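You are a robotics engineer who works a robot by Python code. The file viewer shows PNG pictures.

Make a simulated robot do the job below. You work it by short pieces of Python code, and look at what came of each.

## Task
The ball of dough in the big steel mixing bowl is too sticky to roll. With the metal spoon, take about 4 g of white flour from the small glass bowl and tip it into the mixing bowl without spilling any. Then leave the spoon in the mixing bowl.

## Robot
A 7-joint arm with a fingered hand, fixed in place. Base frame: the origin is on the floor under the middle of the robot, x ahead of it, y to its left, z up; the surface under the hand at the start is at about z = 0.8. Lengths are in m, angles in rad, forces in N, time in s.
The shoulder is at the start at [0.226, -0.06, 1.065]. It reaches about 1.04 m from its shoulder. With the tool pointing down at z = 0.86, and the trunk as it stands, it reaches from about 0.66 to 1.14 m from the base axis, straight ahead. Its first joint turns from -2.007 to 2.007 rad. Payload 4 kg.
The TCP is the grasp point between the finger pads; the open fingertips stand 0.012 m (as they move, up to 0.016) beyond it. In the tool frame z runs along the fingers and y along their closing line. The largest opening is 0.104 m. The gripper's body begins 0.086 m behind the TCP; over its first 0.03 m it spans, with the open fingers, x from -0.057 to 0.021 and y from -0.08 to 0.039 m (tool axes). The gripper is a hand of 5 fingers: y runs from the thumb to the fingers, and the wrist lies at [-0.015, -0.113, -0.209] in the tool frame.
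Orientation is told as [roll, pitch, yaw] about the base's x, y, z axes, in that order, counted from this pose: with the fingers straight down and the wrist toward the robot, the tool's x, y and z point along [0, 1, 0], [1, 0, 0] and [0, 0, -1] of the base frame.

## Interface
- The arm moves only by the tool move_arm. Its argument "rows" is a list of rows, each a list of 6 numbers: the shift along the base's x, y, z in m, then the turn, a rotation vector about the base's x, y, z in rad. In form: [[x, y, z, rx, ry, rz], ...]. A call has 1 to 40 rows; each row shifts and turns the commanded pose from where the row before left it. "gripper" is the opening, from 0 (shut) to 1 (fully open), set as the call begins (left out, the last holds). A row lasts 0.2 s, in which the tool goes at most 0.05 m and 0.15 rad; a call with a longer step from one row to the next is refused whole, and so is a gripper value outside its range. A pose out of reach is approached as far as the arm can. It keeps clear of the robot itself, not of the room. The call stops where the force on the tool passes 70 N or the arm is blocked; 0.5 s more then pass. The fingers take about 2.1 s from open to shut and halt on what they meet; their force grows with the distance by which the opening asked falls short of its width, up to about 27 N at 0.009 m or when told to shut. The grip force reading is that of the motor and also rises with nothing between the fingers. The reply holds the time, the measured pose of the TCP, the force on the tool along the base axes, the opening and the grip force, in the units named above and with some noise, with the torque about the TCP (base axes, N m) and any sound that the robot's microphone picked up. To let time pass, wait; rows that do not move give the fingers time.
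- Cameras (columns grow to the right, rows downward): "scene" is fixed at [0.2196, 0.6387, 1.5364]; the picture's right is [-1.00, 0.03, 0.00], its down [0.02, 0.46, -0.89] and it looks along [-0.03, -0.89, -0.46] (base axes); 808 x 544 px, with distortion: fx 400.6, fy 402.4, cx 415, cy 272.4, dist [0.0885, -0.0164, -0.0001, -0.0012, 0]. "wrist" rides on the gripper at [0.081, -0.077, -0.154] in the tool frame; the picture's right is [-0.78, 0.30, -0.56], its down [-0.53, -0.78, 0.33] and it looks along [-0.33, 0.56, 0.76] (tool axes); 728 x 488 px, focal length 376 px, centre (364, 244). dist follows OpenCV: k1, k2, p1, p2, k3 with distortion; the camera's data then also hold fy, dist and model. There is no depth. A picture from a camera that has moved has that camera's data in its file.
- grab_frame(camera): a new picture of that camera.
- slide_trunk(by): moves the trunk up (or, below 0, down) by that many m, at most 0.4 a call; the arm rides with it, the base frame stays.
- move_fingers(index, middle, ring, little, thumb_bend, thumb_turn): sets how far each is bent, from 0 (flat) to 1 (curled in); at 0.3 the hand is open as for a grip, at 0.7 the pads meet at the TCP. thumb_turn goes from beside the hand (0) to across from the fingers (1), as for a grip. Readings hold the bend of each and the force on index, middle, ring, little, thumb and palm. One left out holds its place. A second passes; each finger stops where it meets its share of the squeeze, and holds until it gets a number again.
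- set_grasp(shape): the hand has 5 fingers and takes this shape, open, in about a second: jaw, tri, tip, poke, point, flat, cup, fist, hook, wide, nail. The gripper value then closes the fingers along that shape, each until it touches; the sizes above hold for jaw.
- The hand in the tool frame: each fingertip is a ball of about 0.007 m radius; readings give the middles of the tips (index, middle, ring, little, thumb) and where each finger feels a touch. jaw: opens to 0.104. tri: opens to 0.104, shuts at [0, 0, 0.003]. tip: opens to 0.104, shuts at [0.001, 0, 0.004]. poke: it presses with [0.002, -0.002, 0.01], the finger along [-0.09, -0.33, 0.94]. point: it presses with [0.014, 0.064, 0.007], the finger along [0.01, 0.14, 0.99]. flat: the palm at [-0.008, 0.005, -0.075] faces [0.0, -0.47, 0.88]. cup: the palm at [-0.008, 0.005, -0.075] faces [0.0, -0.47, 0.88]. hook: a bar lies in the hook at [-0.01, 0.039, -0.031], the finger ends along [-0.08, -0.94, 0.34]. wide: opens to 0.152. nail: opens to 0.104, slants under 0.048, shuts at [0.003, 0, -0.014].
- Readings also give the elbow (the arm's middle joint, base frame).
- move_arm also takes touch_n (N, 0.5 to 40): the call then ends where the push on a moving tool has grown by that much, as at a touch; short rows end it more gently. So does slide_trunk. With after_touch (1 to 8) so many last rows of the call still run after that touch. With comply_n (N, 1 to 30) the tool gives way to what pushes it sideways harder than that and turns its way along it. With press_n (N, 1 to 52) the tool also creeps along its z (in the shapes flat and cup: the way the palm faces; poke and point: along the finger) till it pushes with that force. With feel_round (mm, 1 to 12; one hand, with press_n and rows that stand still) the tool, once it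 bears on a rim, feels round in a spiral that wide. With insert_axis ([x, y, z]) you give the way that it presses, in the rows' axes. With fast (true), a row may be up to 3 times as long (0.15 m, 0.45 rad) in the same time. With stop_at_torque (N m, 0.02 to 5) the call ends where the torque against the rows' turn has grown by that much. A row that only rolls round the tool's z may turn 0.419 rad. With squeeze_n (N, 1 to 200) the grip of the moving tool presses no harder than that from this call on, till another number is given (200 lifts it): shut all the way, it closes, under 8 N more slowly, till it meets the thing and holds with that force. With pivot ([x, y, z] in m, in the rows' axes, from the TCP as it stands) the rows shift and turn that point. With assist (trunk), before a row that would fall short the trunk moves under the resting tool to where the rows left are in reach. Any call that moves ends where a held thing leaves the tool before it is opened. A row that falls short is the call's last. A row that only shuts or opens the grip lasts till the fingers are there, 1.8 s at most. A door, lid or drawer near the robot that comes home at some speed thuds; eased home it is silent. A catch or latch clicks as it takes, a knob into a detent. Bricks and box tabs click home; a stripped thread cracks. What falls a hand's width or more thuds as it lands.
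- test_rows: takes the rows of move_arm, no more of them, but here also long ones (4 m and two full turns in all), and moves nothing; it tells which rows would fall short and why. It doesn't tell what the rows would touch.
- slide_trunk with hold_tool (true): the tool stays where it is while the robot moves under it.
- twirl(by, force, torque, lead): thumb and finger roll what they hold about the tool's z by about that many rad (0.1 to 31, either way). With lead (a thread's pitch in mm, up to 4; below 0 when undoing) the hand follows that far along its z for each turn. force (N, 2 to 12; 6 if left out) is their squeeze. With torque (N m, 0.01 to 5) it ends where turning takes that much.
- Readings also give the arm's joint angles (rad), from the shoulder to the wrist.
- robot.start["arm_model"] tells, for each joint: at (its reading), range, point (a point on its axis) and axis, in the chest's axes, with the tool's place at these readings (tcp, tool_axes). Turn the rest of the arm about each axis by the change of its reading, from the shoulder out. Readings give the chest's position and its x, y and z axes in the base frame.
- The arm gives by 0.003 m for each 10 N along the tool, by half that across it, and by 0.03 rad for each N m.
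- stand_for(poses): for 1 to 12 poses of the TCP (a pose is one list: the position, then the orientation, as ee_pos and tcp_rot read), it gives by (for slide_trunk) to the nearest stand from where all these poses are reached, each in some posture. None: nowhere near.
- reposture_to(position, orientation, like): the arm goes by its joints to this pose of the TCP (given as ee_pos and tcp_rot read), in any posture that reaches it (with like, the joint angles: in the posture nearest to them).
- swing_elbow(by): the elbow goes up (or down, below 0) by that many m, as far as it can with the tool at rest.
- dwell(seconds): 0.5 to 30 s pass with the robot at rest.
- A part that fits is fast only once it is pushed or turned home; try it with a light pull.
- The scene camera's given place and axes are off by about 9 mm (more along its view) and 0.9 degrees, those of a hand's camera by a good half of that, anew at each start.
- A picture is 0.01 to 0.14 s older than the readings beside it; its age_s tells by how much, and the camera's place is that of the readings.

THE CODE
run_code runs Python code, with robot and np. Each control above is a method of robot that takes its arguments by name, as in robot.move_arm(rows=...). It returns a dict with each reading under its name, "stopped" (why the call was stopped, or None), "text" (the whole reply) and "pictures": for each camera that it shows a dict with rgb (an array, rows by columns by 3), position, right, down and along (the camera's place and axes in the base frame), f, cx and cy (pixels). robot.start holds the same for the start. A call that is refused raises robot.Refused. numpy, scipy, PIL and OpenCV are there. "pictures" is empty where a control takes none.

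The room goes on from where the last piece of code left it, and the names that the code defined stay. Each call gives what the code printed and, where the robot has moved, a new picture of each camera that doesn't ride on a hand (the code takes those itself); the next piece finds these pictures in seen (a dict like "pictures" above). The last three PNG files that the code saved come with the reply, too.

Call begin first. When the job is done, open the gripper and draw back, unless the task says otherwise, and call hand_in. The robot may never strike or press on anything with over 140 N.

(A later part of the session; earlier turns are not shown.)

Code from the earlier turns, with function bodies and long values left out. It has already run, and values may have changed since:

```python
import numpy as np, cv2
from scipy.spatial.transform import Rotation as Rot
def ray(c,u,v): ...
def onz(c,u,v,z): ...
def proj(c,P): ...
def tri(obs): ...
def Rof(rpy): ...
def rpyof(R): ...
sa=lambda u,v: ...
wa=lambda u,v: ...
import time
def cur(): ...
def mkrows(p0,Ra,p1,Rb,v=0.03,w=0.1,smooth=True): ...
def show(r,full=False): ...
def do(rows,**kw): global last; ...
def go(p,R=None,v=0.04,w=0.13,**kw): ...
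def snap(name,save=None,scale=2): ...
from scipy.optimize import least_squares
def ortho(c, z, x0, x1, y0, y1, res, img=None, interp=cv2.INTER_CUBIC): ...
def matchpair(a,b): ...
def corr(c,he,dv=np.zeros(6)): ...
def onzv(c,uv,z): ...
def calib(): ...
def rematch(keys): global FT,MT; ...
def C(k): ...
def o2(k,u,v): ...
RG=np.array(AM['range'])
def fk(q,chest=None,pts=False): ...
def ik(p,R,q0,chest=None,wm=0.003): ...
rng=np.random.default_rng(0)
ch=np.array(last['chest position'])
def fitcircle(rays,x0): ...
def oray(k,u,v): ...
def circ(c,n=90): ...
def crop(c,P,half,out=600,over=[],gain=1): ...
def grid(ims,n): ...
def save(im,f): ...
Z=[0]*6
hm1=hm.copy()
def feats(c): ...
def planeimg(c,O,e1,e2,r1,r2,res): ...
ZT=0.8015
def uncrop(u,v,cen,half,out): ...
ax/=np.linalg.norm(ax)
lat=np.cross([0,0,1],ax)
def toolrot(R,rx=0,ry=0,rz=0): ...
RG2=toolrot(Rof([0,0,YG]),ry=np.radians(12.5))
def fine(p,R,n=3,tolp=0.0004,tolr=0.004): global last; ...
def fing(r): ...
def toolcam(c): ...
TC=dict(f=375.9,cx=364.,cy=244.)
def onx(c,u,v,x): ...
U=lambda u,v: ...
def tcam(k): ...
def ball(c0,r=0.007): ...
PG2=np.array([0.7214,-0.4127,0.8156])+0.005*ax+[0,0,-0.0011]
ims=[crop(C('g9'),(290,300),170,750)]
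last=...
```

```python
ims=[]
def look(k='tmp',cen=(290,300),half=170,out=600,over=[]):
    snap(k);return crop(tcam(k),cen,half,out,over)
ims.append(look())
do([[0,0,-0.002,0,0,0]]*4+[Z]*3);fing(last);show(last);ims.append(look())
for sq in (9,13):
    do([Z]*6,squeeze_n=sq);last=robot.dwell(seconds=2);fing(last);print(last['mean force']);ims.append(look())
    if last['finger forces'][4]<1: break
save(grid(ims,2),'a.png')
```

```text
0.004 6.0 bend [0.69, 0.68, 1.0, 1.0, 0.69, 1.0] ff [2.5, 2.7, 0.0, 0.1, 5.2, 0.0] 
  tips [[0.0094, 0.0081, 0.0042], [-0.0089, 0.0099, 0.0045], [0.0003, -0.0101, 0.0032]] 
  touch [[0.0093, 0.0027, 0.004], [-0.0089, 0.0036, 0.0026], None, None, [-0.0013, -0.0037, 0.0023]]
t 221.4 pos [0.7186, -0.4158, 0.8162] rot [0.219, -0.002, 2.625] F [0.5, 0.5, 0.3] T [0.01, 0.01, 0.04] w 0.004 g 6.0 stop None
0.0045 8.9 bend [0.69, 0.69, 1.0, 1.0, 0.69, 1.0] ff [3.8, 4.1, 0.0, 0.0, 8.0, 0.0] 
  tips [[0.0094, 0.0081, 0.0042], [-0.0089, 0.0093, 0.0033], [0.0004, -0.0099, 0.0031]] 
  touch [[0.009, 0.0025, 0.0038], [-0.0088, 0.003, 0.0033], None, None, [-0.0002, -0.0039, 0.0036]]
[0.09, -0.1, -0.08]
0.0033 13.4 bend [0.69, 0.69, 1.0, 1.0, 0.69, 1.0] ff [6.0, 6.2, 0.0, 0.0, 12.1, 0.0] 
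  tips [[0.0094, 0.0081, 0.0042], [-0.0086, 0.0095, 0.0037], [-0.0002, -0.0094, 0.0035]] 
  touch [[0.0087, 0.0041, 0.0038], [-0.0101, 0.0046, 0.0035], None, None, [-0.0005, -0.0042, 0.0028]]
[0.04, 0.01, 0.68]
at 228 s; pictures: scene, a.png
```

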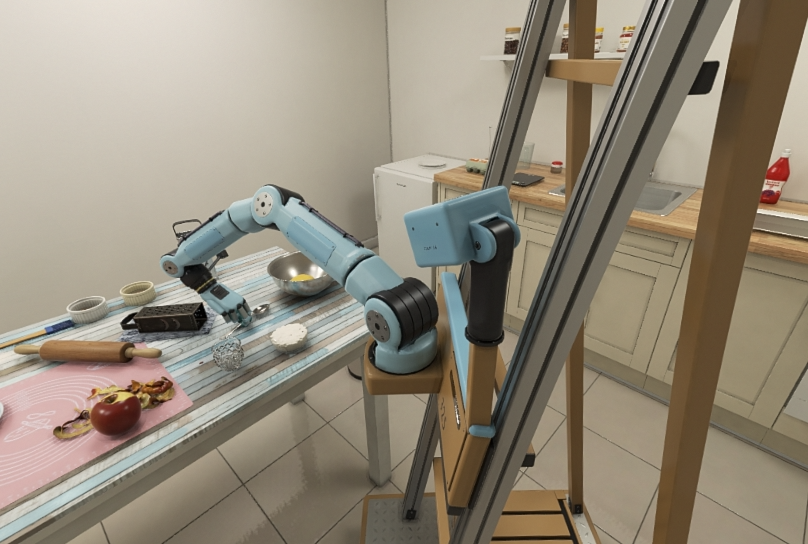

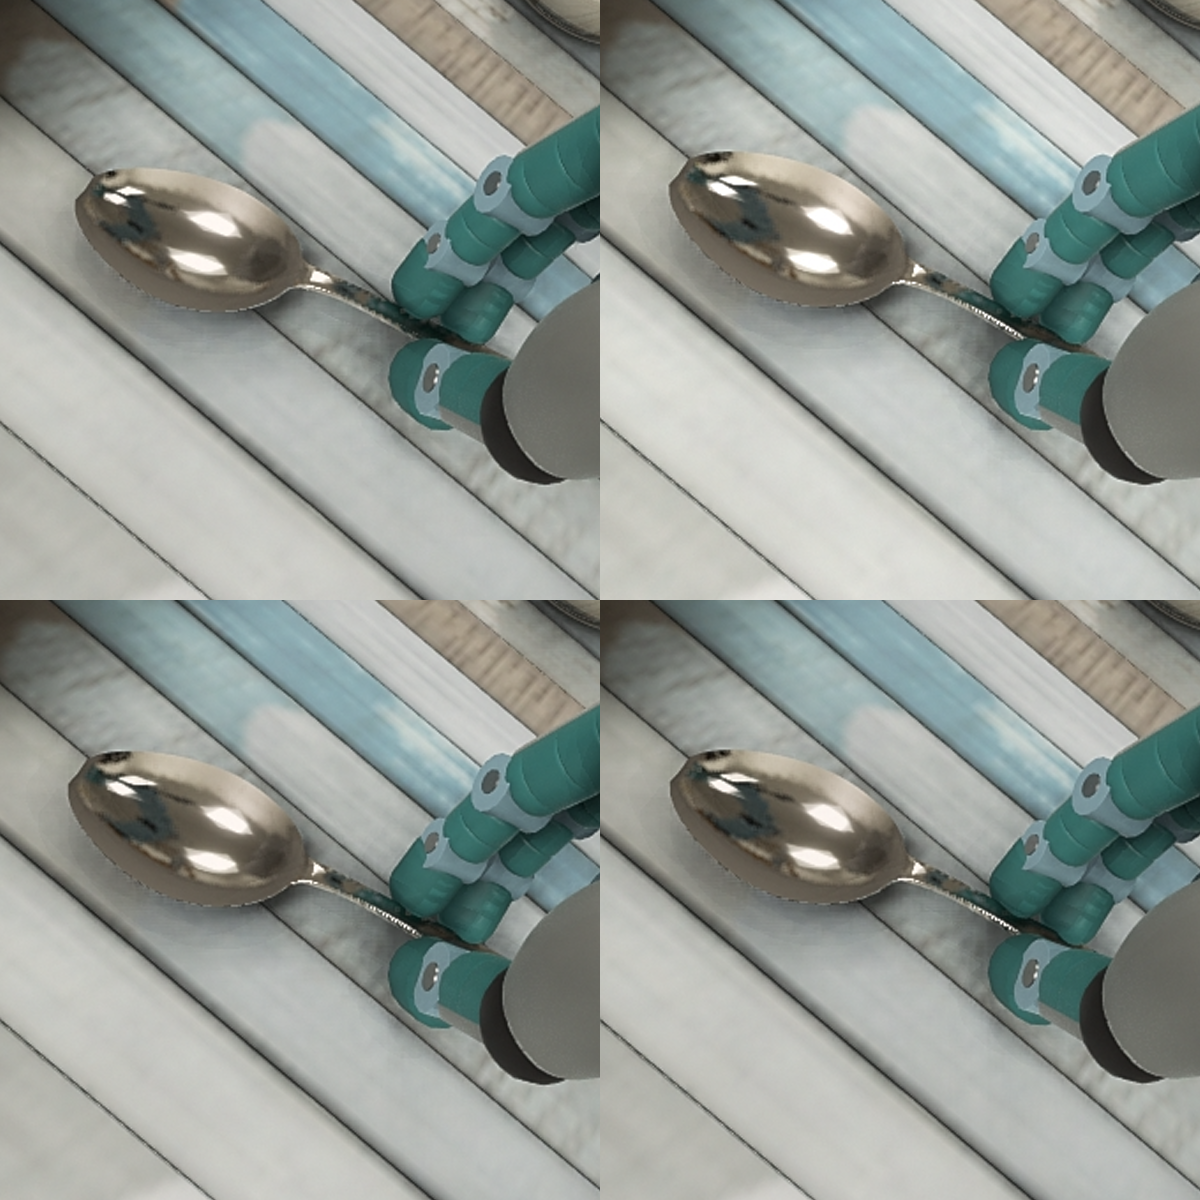

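```python
from scipy.interpolate import PchipInterpolator
# spoon frame: origin at tip (rim level), x toward tip, y left, z up as lying on table
xs=np.array([940,950,970,1020,1070,1115,1170,1230,1280,1320,1331]);ws=np.array([18,42,72,108,126,130,122,103,75,40,20])
ss=-0.2+xs*0.00015;ws=ws*0.00015
Wf=PchipInterpolator(ss,ws);Zr=PchipInterpolator([-0.06,-0.05,-0.03,-0.01,0],[0.0035,0.0020,0.0005,0.0,0.0])
s_=np.r_[np.linspace(-0.056,-0.004,22),-0.002,-0.001]
RIM=np.r_[np.c_[s_,Wf(s_),Zr(s_)],[[-0.0003,0.001,0],[-0.0003,-0.001,0]],np.c_[s_,-Wf(s_),Zr(s_)][::-1]]
GRIP=np.array([-0.105,0,-0.002])
def sp_pose(x):  # x: rotvec(3) about grip in spoon frame, offset(3) in tool frame
    R=RS0@Rot.from_rotvec(x[:3]).as_matrix();g=np.array([0,0,0.0035])+x[3:]
    return R,g-R@GRIP
RS0=RG2.T@np.c_[ax,lat,[0,0,1]]
def sp_pts(x,P=RIM):
    R,t=sp_pose(x);return P@R.T+t
from scipy.ndimage import map_coordinates
def fitspoon(k,x0,iters=(14,8,4,2.5,2.5),mask=None):
    c=tcam(k);im=cv2.GaussianBlur(c['rgb'].astype(np.float32),(0,0),0.6);x=np.array(x0,float)
    for rad in iters:
        uv=proj(TC,sp_pts(x));t=np.gradient(uv,axis=0);n=np.c_[t[:,1],-t[:,0]];n/=np.linalg.norm(n,axis=1)[:,None]
        if np.mean(np.sum(n*(uv-uv.mean(0)),1))<0:n=-n
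        d=np.arange(-rad,rad+.01,0.2);Q=uv[:,None]+d[None,:,None]*n[:,None]
        pr=np.stack([map_coordinates(im[...,j],[Q[...,1],Q[...,0]],order=1) for j in range(3)],-1)
        f=(pr[...,2]-pr[...,0])*3+pr.mean(-1)*0.5
        g=np.abs(np.gradient(f,axis=1)) if rad<5 else np.gradient(f,axis=1)
        j=g.argmax(1);T=uv+d[j][:,None]*n;w=np.clip(g.max(1)/np.median(g.max(1)),0,1)
        if mask is not None: w=w*mask
        def r(y):
            e=np.sum((proj(TC,sp_pts(y))-T)*n,1)*w/0.4
            return np.r_[np.sign(e)*np.sqrt(np.log1p(e*e)),y[3]/0.005,y[4]/0.0005,y[5]/0.0005]
        s=least_squares(r,x,x_scale=[.01,.01,.01,.001,.001,.001]);x=s.x
    return x,np.median(np.abs(s.fun))
def rep(k,x0,out=600):
    x,e=fitspoon(k,x0);print(k,'roll,pitch,yaw deg',np.degrees(x[:3]).round(1),'off mm',(x[3:]*1000).round(1),'e',round(e,2))
    return x,crop(tcam(k),(255,275),125,out,[sp_pts(x)])
ims=[];x=np.zeros(6)
for k in ['g9','h1','h2','h3','tmp']:
    x,im=rep(k,x);ims.append(im)
XS=x;save(grid(ims,3),'a.png')
```

```text
g9 roll,pitch,yaw deg [ 0.7 -1.9 -2. ] off mm [-3.3 -0.9  0.6] e 0.86
h1 roll,pitch,yaw deg [ 1.3  3.5 -2. ] off mm [-3.7 -0.8  0.5] e 0.75
h2 roll,pitch,yaw deg [ 3.3  4.2 -0.3] off mm [-3.9 -0.2  0.1] e 0.71
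h3 roll,pitch,yaw deg [3.7 2.9 1.5] off mm [-4.3 -0.7  0.4] e 0.84
tmp roll,pitch,yaw deg [ 2.8 -1.2  1.4] off mm [-3.6 -0.5  0.3] e 0.97
at 228 s; pictures: a.png
```

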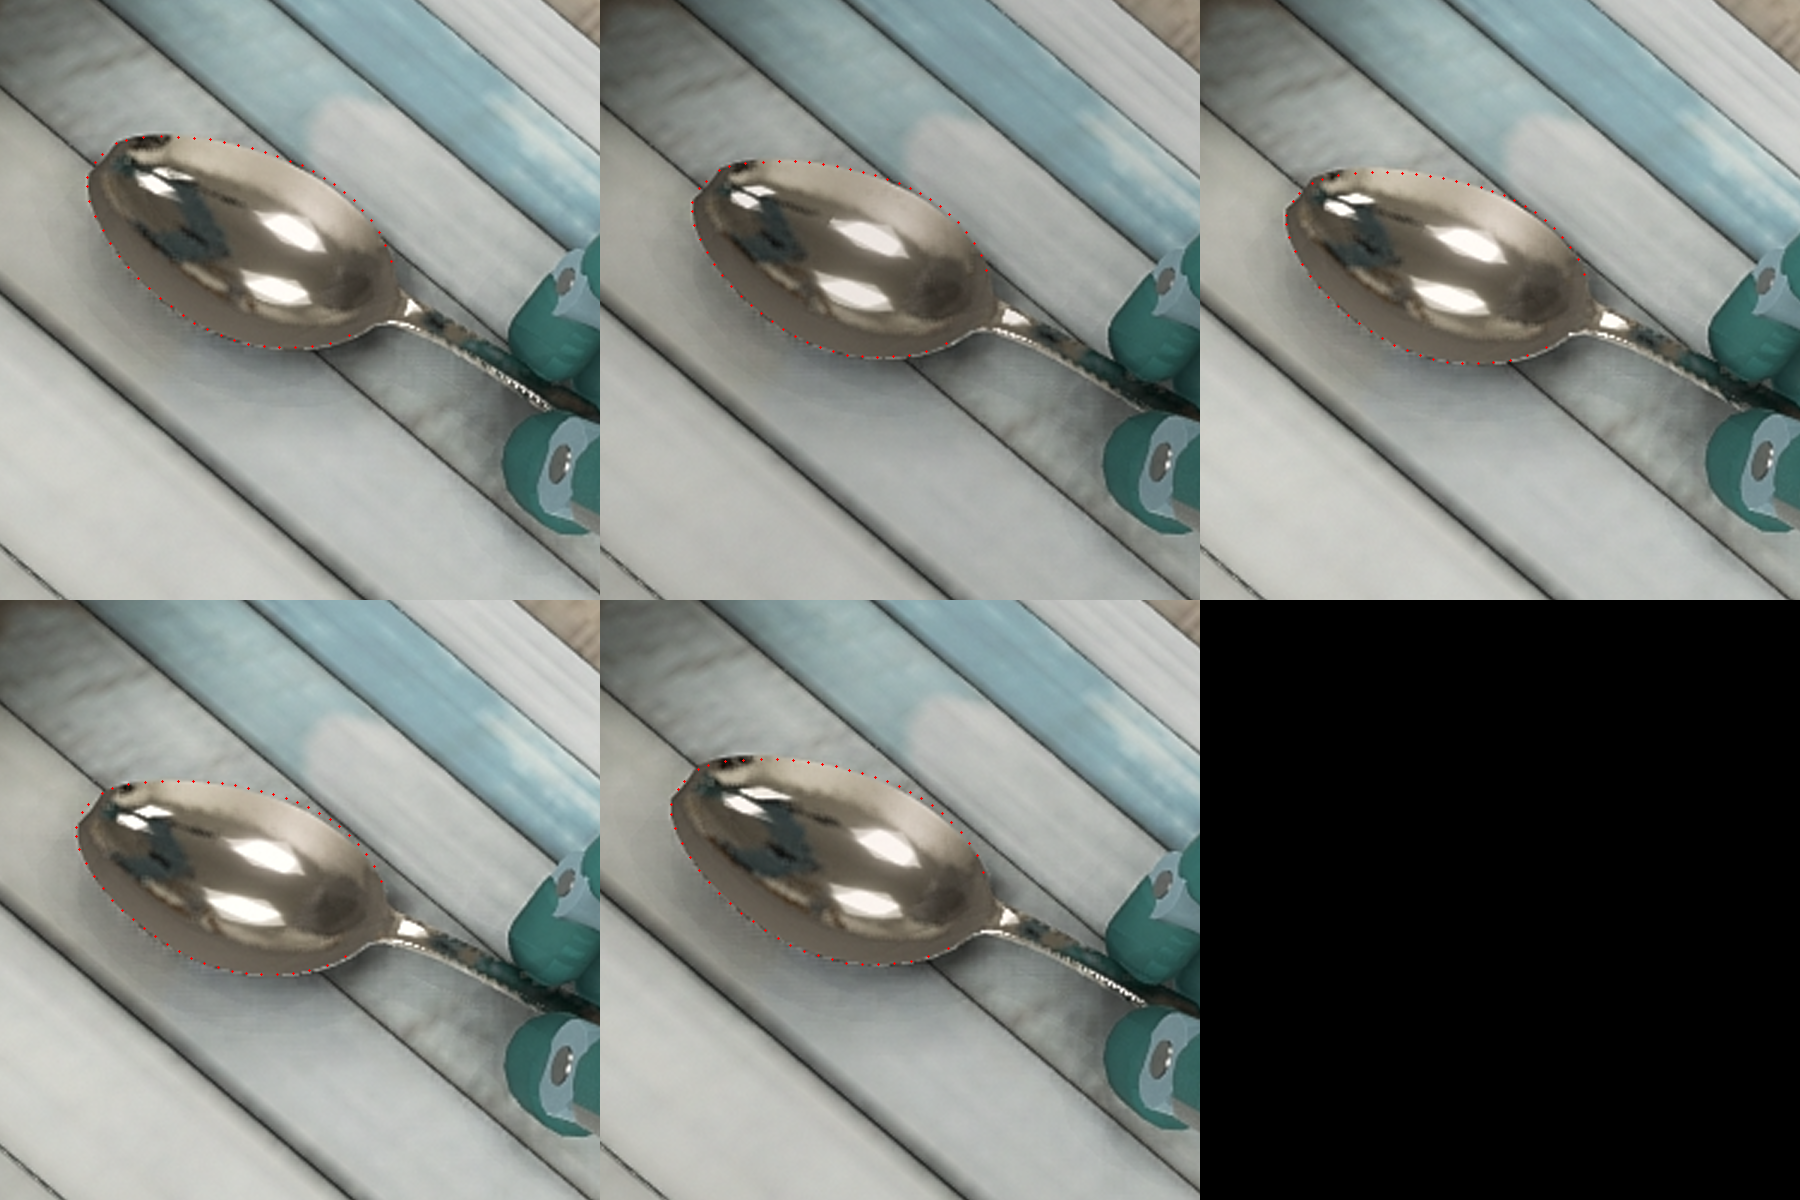

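```python
ims=[]
def st(k='tmp'):
    global XS
    snap(k);XS,im=rep(k,XS);ims.append(im)
do([[0,0,0.002,0,0,0]]*3+[Z]*2);fing(last);show(last);st()
do([[0,0,0.002,0,0,0]]*4+[Z]*2);fing(last);show(last);st()
for t in (3,10):
    last=robot.dwell(seconds=t);fing(last);print(last['mean force']);st()
save(grid(ims,2),'a.png')
```

```text
0.0032 12.5 bend [0.69, 0.69, 1.0, 1.0, 0.69, 1.0] ff [5.9, 5.9, 0.0, 0.1, 11.9, 0.0] 
  tips [[0.0094, 0.0081, 0.0042], [-0.0086, 0.0095, 0.0037], [-0.0002, -0.0094, 0.0035]] 
  touch [[0.0078, 0.0044, 0.0057], [-0.0095, 0.0037, 0.0026], None, None, [0.0004, -0.0042, 0.0021]]
t 229.1 pos [0.7171, -0.4157, 0.8209] rot [0.219, -0.002, 2.625] F [0.0, -0.3, -0.6] T [0.02, -0.02, -0.02] w 0.0032 g 12.5 stop None
tmp roll,pitch,yaw deg [3.2 2.4 0.3] off mm [-3.7 -0.1  0. ] e 0.66
0.0 9.8 bend [0.7, 0.71, 0.95, 0.96, 0.7, 1.0] ff [0.0, 0.0, 0.0, 0.0, 0.0, 0.0] 
  tips [[0.0099, 0.0055, 0.0041], [-0.009, 0.004, 0.0038], [0.0004, -0.0052, 0.0026]] 
  touch None
t 230.5 pos [0.718, -0.4158, 0.8263] rot [0.219, -0.002, 2.625] F [-0.5, 0.3, -0.1] T [0.0, 0.01, -0.02] w 0.0 g 9.8 stop stopped in row 5: the held thing left the tool; the commanded pose is now the measured one
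tmp roll,pitch,yaw deg [14.4  2.1 -0.5] off mm [-6.5 -0.8  0.5] e 1.33
0.0 13.0 bend [0.7, 0.71, 1.0, 1.0, 0.7, 1.0] ff [0.0, 0.0, 0.0, 0.0, 0.0, 0.1] 
  tips [[0.0091, 0.0044, 0.0039], [-0.01, 0.0033, 0.0023], [0.0006, -0.0011, 0.0014]] 
  touch None
[0.03, 0.07, -0.03]
tmp roll,pitch,yaw deg [13.1  2.  -0.6] off mm [-6.5 -0.7  0.4] e 1.28
0.0 13.7 bend [0.7, 0.71, 1.0, 1.0, 0.7, 1.0] ff [0.0, 0.0, 0.0, 0.0, 0.0, 0.0] 
  tips [[0.0091, 0.0044, 0.0039], [-0.01, 0.0033, 0.0023], [0.0006, -0.0011, 0.0014]] 
  touch None
[0.1, 0.0, 0.02]
tmp roll,pitch,yaw deg [12.7  2.2 -0.8] off mm [-6.4 -0.7  0.4] e 1.22
at 244 s; pictures: scene, a.png
```

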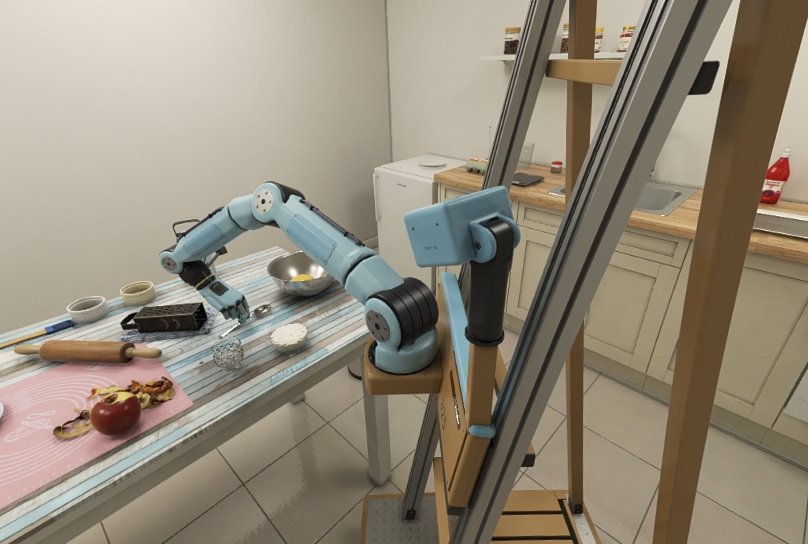

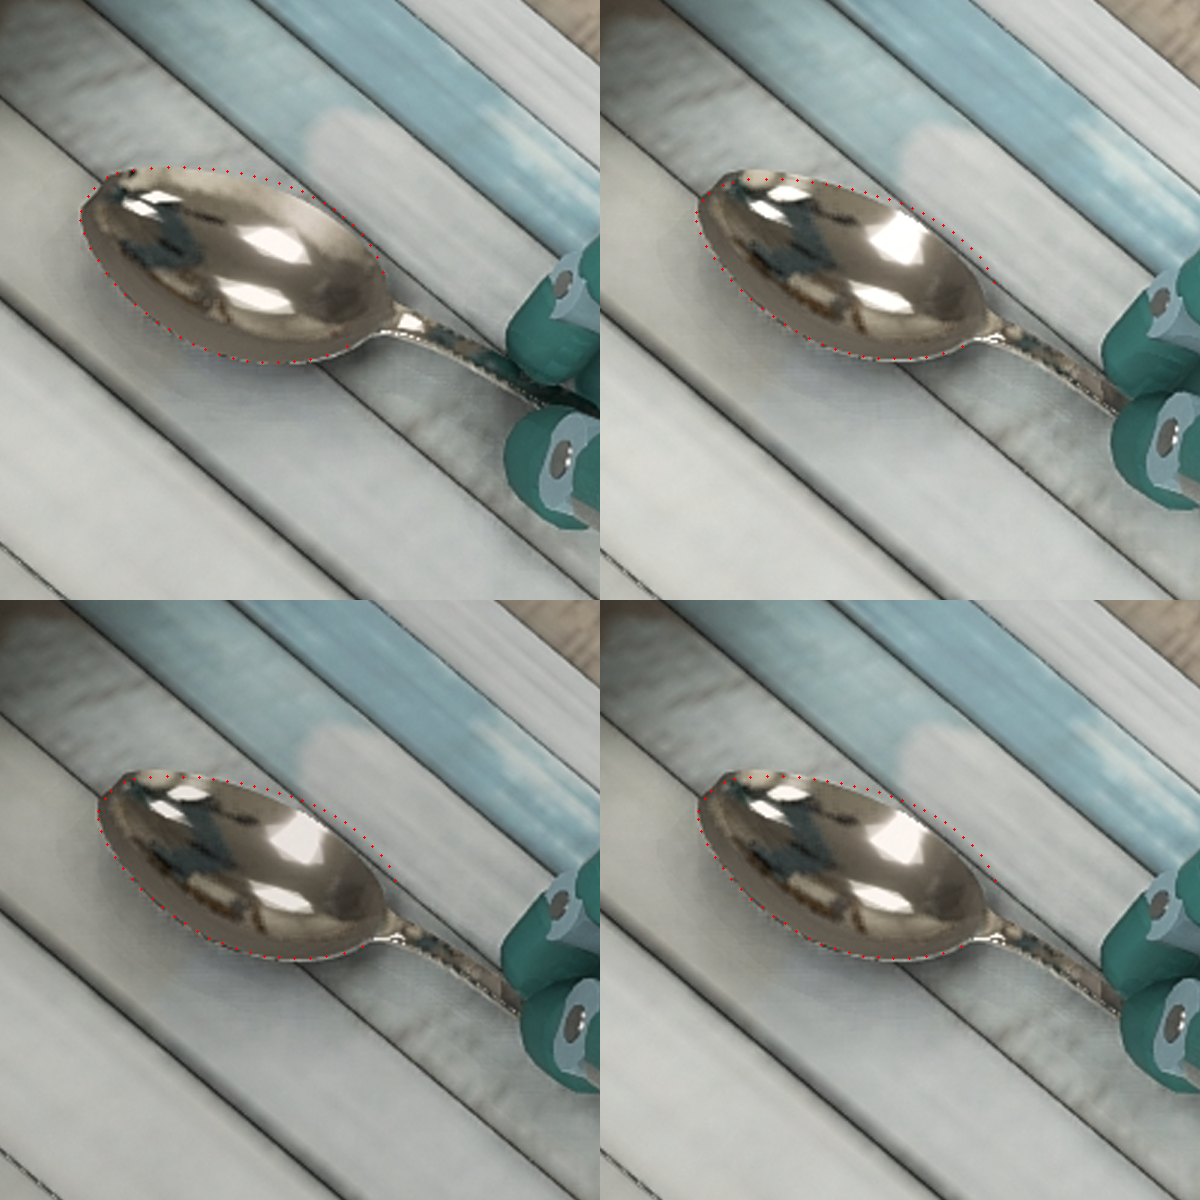

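```python
do([[0,0,0.01,0,0,0]]*7+[Z]);do([Z]*3,gripper=0.3)
last=robot.set_grasp(shape='nail');fing(last);print(last['fingertips'])
ims=[]
for g in [0.4,0.2,0.08,0.0]:
    do([Z]*5,gripper=g,squeeze_n=5);fing(last);print(last['fingertips'][2:4]);ims.append(look('tmp',(400,320),130,750))
save(grid(ims,2),'a.png')
```

```text
0.0979 0.1 bend [0.31, 0.9, 0.95, 0.96, 0.34, 0.98] ff [0.1, 0.0, 0.1, 0.0, 0.0, 0.1] 
  tips [[0.0012, 0.0589, 0.0027], [-0.0093, -0.0025, -0.0432], [-0.0011, -0.0595, 0.0028]] 
  touch None
[[0.0012, 0.0589, 0.0027], [-0.0093, -0.0025, -0.0432], [-0.0251, -0.0076, -0.0561], [-0.0353, -0.008, -0.0622], [-0.0011, -0.0595, 0.0028]]
0.0415 0.0 bend [0.64, 0.93, 0.95, 0.96, 0.42, 1.0] ff [0.0, 0.0, 0.0, 0.0, 0.0, 0.0] 
  tips [[0.0007, 0.0273, -0.0134], [-0.0089, -0.0037, -0.046], [0.0012, -0.0283, -0.0141]] 
  touch None
[[-0.025, -0.0076, -0.0552], [-0.0362, -0.0076, -0.0614]]
0.0206 0.1 bend [0.72, 0.93, 0.95, 0.96, 0.5, 1.0] ff [0.0, 0.1, 0.0, 0.1, 0.0, 0.0] 
  tips [[0.0028, 0.0182, -0.0141], [-0.0089, -0.0037, -0.046], [0.0018, -0.0181, -0.0146]] 
  touch None
[[-0.025, -0.0076, -0.0552], [-0.0361, -0.0084, -0.0622]]
0.0098 0.0 bend [0.74, 0.93, 0.95, 0.96, 0.5, 1.0] ff [0.1, 0.0, 0.0, 0.1, 0.0, 0.1] 
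  tips [[0.0035, 0.0114, -0.0129], [-0.0089, -0.0037, -0.046], [0.0022, -0.0125, -0.0138]] 
  touch None
[[-0.025, -0.0076, -0.0552], [-0.036, -0.0082, -0.0608]]
0.0 4.1 bend [0.76, 0.99, 1.0, 1.0, 0.5, 1.0] ff [0.0, 0.0, 0.1, 0.0, 0.0, 0.1] 
  tips [[0.004, 0.0046, -0.0137], [-0.0084, -0.0032, -0.0556], [0.0028, -0.0067, -0.0153]] 
  touch None
[[-0.025, -0.0054, -0.0632], [-0.0358, -0.0061, -0.0694]]
at 256 s; pictures: scene, a.png
```

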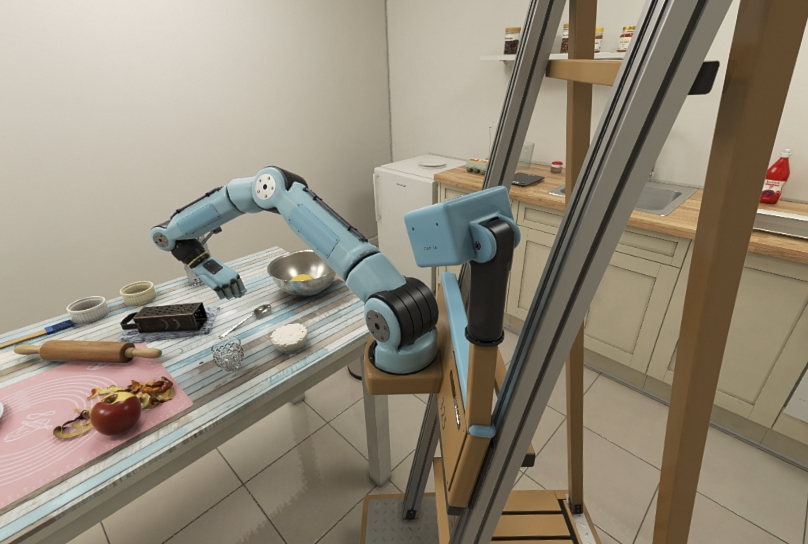

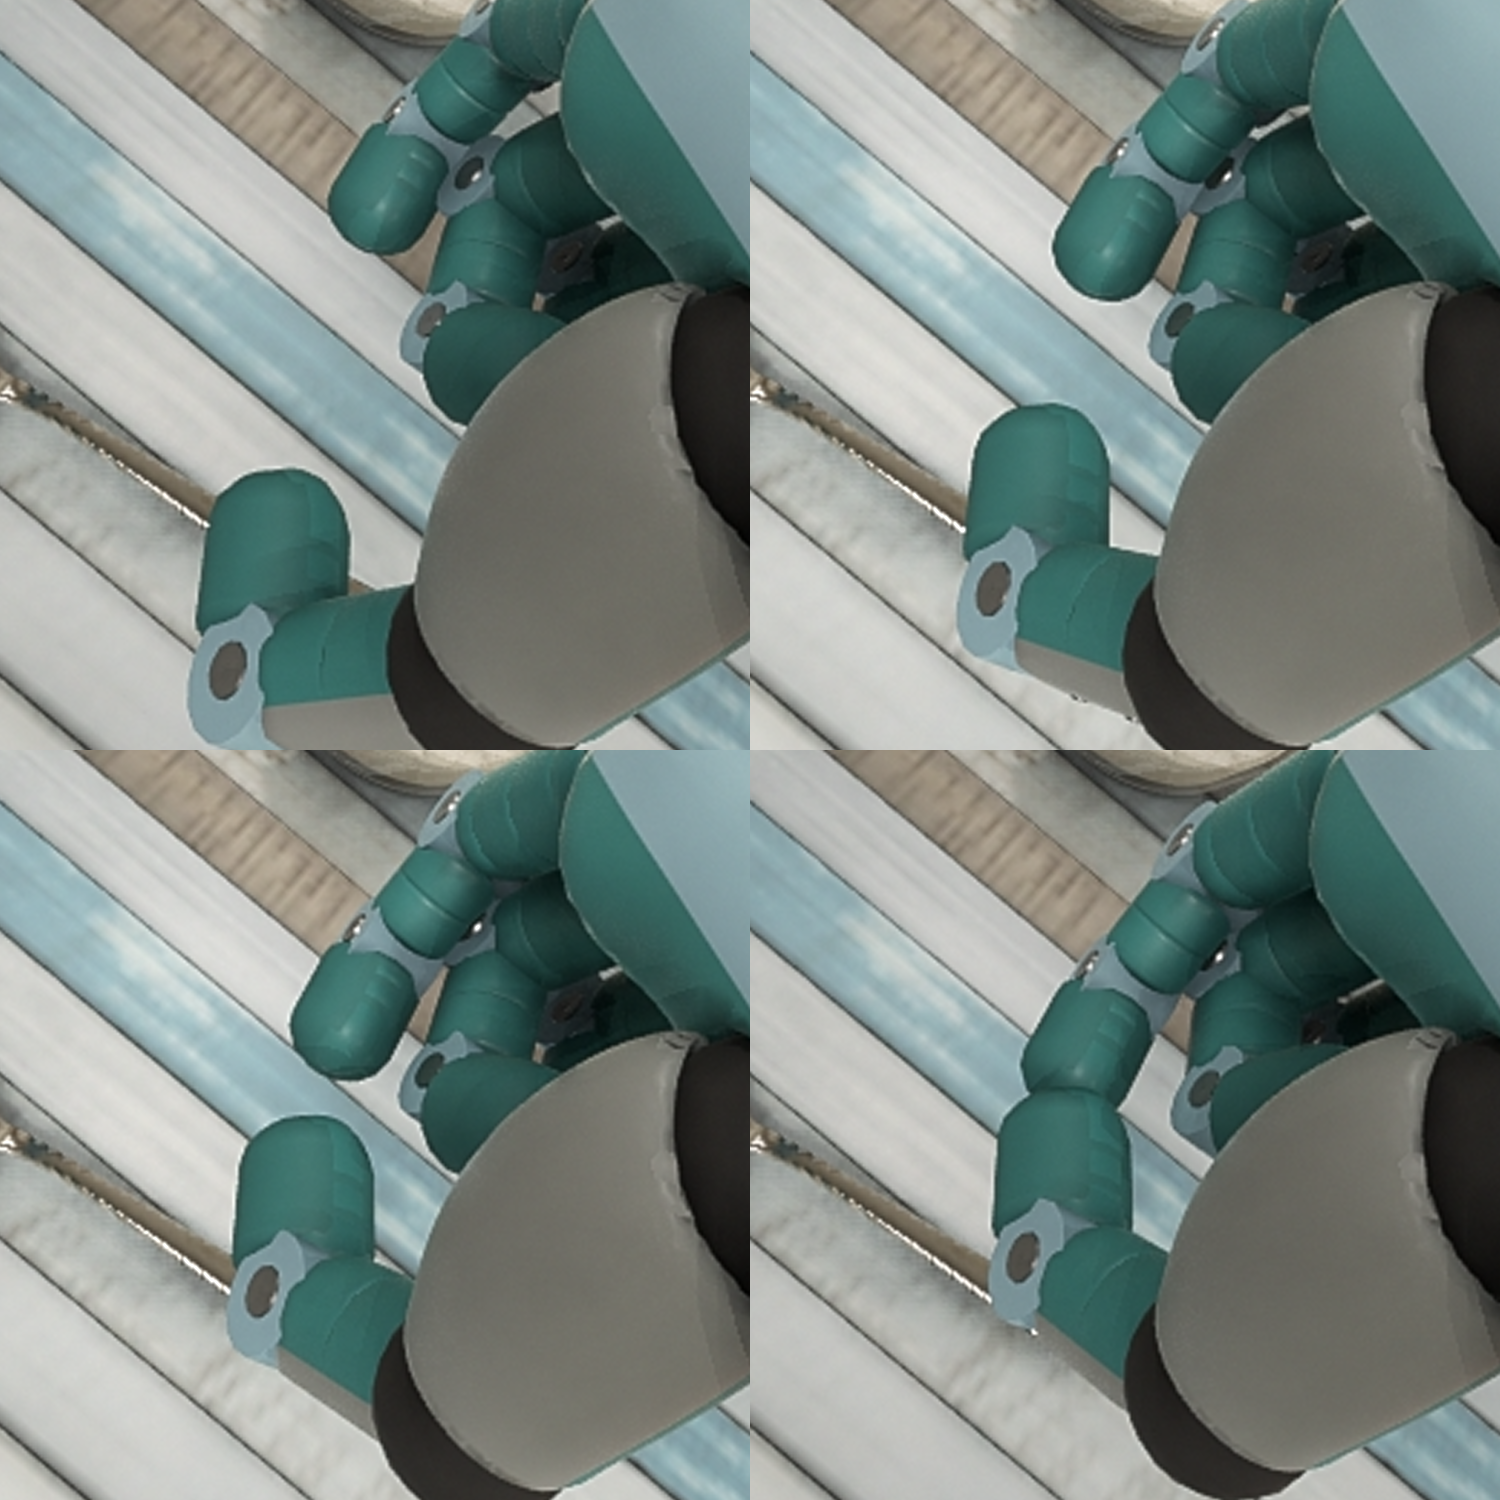

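```python
do([Z]*3,gripper=0.3);last=robot.set_grasp(shape='tri');do([Z]*5,gripper=0.25)
E1=[onz(*o2('v4',u,v),ZT) for u,v in [(143,5),(122,380),(91,970)]]+[onz(*o2('v5',u,v),ZT) for u,v in [(2,733),(375,975)]]+[onz(*o2('v3',u,v),ZT) for u,v in [(2,470),(345,5)]]
print(np.array(E1))
E2=[onz(*o2('v6',u,v),ZT) for u,v in [(753,258),(682,520),(553,960)]];print(np.array(E2))
def line(P):
    P=np.array(P)[:,:2];m=P.mean(0);d=np.linalg.svd(P-m)[2][0];return m,d
m1,d1=line(E1);m2,d2=line(E2);print(m1,d1,m2,d2)
t=np.linalg.solve(np.c_[d1,-d2],m2-m1);CORN=m1+t[0]*d1;print('corner',CORN)
acc=np.zeros((550,600,3));n=np.zeros((550,600,1))
for k in ['v0','v1','v2','v3','v4','v5','v6']:
    im,_=ortho(C(k),ZT,0.1,1.2,-1.0,0.2,0.002);m,_=ortho(C(k),ZT,0.1,1.2,-1.0,0.2,0.002,hm1,cv2.INTER_NEAREST)
    im=im[:550,:600];m=(m[:550,:600]>0)[...,None];acc+=im*m;n+=m
top=(acc/np.maximum(n,1)).astype(np.uint8);top=cv2.resize(top,None,fx=2,fy=2)
for x in np.arange(0.2,1.2,0.1): cv2.putText(top,'%.1f'%x,(0,int((1.2-x)/0.001)),0,0.6,(255,0,0),2);top[int((1.2-x)/0.001),::5]=(255,0,0)
for y in np.arange(-0.9,0.2,0.1): cv2.putText(top,'%.1f'%y,(int((0.2-y)/0.001),20),0,0.6,(255,0,0),2);top[::5,int((0.2-y)/0.001)]=(255,0,0)
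save(top,'a.png')
```

```text
[[ 0.6657 -0.0308  0.8015]
 [ 0.5317 -0.1644  0.8015]
 [ 0.389  -0.3074  0.8015]
 [ 0.5493 -0.1603  0.8015]
 [ 0.439  -0.2584  0.8015]
 [ 0.4495 -0.2457  0.8015]
 [ 0.6775 -0.0194  0.8015]]
[[ 0.78   -1.0031  0.8015]
 [ 0.5886 -0.8171  0.8015]
 [ 0.4015 -0.6278  0.8015]]
[ 0.5288 -0.1695] [-0.7085 -0.7057] [ 0.5901 -0.816 ] [-0.71    0.7042]
corner [ 0.2341 -0.463 ]
at 262 s; pictures: scene, a.png
```

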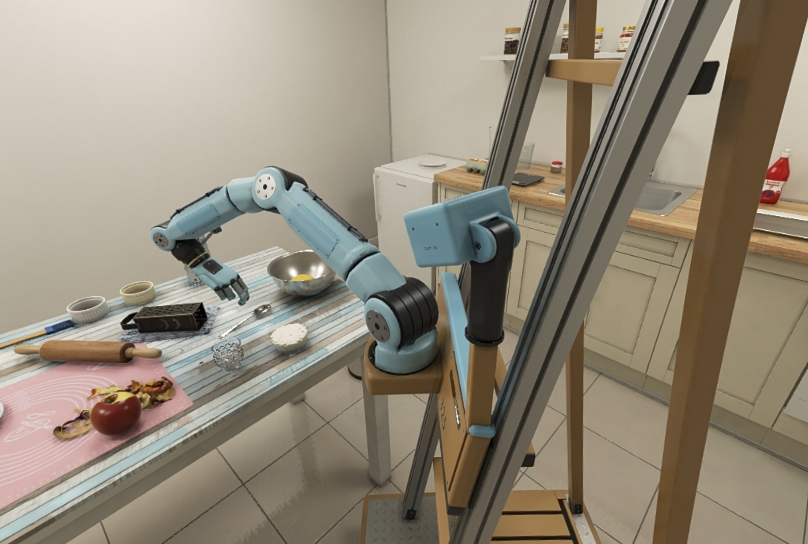

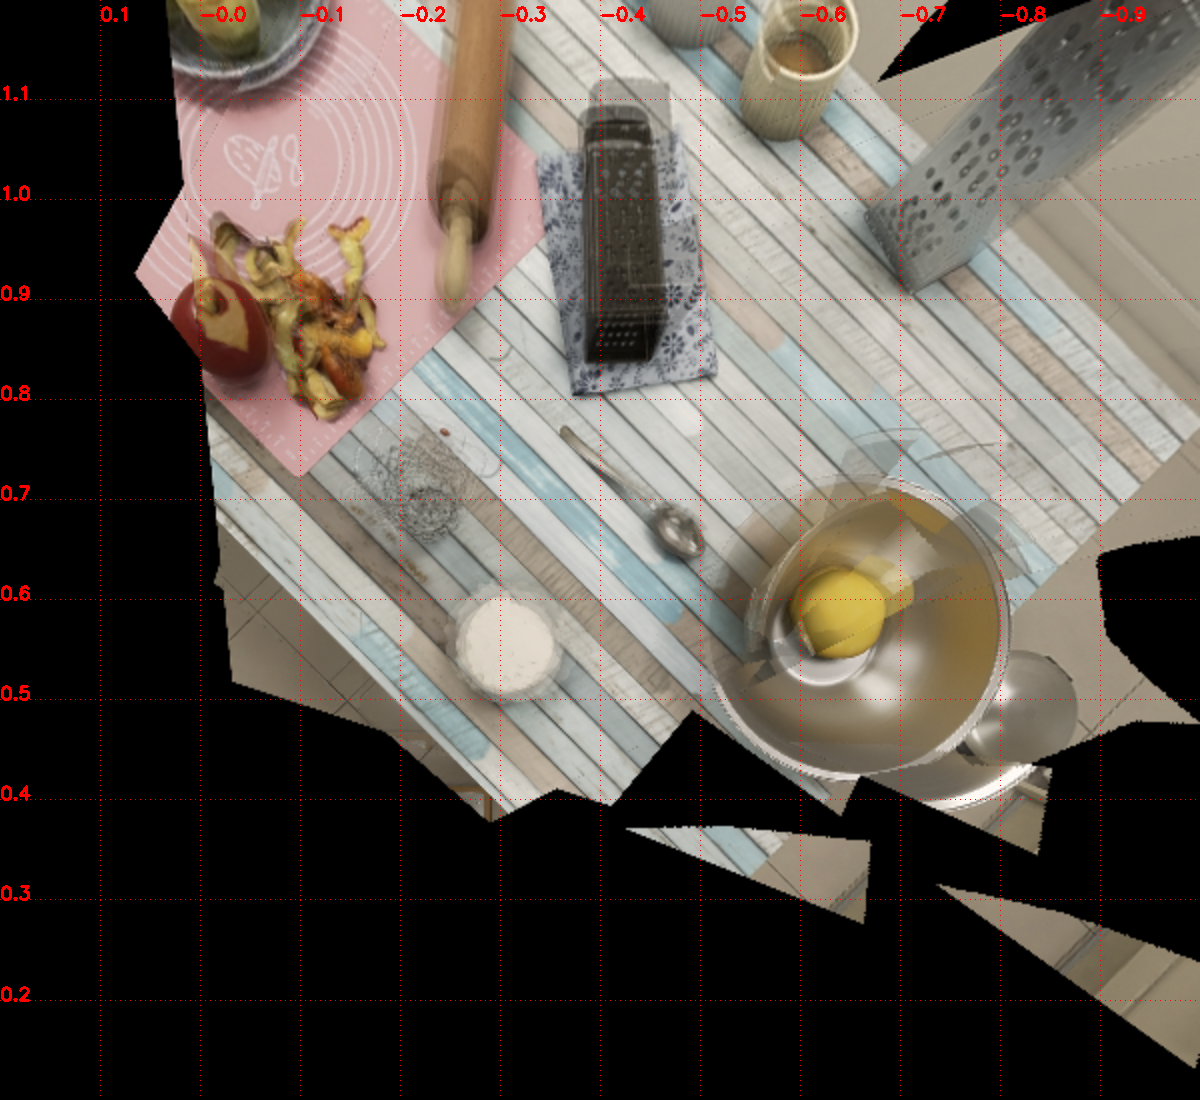

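```python
def Rflat(phi,pitch=0,roll=0):
    # phi: spoon heading (deg); pitch: tool x above horizontal (deg)
    a=np.radians(phi);x=np.array([np.cos(a),np.sin(a),0]);y=np.array([0,0,-1.]);R=np.c_[x,y,np.cross(x,y)]
    return R@Rot.from_rotvec([0,0,-np.radians(pitch)]).as_matrix()@Rot.from_rotvec([np.radians(roll),0,0]).as_matrix()
print(Rflat(0,20))
def iks(p,R,dz,n=10):
    sols=[]
    for i in range(n):
        q,e,m=ik(np.array(p),R,rng.uniform(RG[:,0],RG[:,1])*0.7,ch+[0,0,dz])
        if e<0.01 and not any(np.abs(q-s[0]).max()<0.6 for s in sols): sols.append((q,m,fk(q,ch+[0,0,dz],True)[2][3]))
    return sorted(sols,key=lambda s:-s[1])
ed=np.array([0.7085,0.7057,0]);inw=np.array([0.7057,-0.7085,0]);CORN=np.array([0.238,-0.467,0.8])
t=time.time()
for d in (0.08,0.18,0.45):
    for phi in (-45,):
        p=CORN+d*ed-0.035*inw
        for dz in (0,0.2):
            for q,m,e in iks(p,Rflat(phi),dz,8)[:3]: print(d,p[:2],phi,dz,q.round(2),round(m,2),e.round(2))
            print('   ',robot.stand_for(poses=[list(map(float,np.r_[p,rpyof(Rflat(phi))]))])['text'])
print(time.time()-t)
```

```text
[[ 0.9397  0.342   0.    ]
 [ 0.      0.      1.    ]
 [ 0.342  -0.9397  0.    ]]
0.08 [ 0.27   -0.3857] -45 0 [ 1.31  1.1  -0.62  2.    0.9   1.41 -0.3 ] 0.56 [ 0.31 -0.45  1.23]
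0.08 [ 0.27   -0.3857] -45 0 [ 1.14  1.24 -0.84  2.   -2.12 -1.59  2.71] 0.29 [ 0.37 -0.44  1.18]
0.08 [ 0.27   -0.3857] -45 0 [ 1.85  0.96  0.04  2.   -2.69 -1.07 -3.  ] 0.0 [ 0.13 -0.42  1.28]
solution.py:74: UserWarning: Gimbal lock detected. Setting third angle to zero since it is not possible to uniquely determine all angles.
    by: 0.0
0.08 [ 0.27   -0.3857] -45 0.2 [ 1.36  1.55 -0.53  1.69  1.12  1.34 -0.37] 0.6 [ 0.3  -0.48  1.24]
0.08 [ 0.27   -0.3857] -45 0.2 [ 1.91  1.43  0.11  1.69 -2.77 -0.91 -3.  ] 0.0 [ 0.09 -0.46  1.29]
    by: 0.0
0.18 [ 0.3408 -0.3152] -45 0 [ 1.05  1.12 -0.7   2.24  1.1   1.41 -0.44] 0.33 [ 0.4  -0.42  1.22]
    by: 0.0
0.18 [ 0.3408 -0.3152] -45 0.2 [ 1.36  1.47 -0.31  1.91  1.16  1.09 -0.42] 0.6 [ 0.3  -0.48  1.27]
0.18 [ 0.3408 -0.3152] -45 0.2 [ 1.9   1.44  0.21  1.91 -2.73 -0.65 -3.  ] 0.0 [ 0.1  -0.47  1.28]
    by: 0.0
    by: 0.1
0.45 [ 0.5321 -0.1246] -45 0.2 [ 1.07  1.52  0.09  2.21  1.83  0.82 -0.78] 0.35 [ 0.43 -0.43  1.25]
0.45 [ 0.5321 -0.1246] -45 0.2 [ 1.35  1.58  0.28  2.21 -1.33 -0.52  2.24] 0.35 [ 0.33 -0.47  1.23]
0.45 [ 0.5321 -0.1246] -45 0.2 [ 1.81  1.78  0.55  2.21 -2.76  0.07 -2.85] 0.11 [ 0.15 -0.46  1.14]
    by: 0.1
9.827905893325806
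at 262 s; pictures: scene
```

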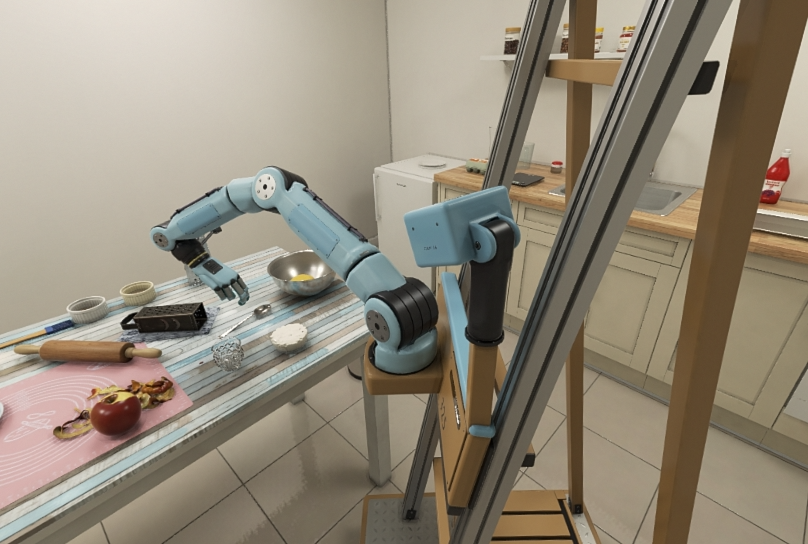

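```python
import warnings;warnings.filterwarnings('ignore')
go([0.71,-0.44,0.94],[0,0,1.5])
go([0.69,-0.46,0.93],[0,0,0.3]);last=robot.dwell(seconds=0.5);snap('u1','a.png')
go([0.65,-0.45,0.93],[0,0,-0.6]);last=robot.dwell(seconds=0.5);snap('u2','b.png');print(last['joint angles'])
```

```text
t 265.1 pos [0.7092, -0.4404, 0.9398] rot [0.004, 0.003, 1.497] F [-0.2, 0.0, -0.1] T [-0.02, 0.02, 0.02] w 0.0259 g 0.1 stop None
t 268.3 pos [0.6899, -0.4599, 0.931] rot [-0.001, 0.003, 0.302] F [0.2, -0.6, -0.4] T [0.05, 0.0, -0.01] w 0.0259 g 0.1 stop None
t 271.3 pos [0.6503, -0.4501, 0.9313] rot [-0.002, -0.004, -0.602] F [-0.6, -0.6, 0.3] T [0.0, -0.02, 0.0] w 0.0259 g 0.0 stop None
[1.161, 0.482, 0.428, 2.098, 0.902, -0.066, -1.159]
at 272 s; pictures: scene, a.png, b.png
```

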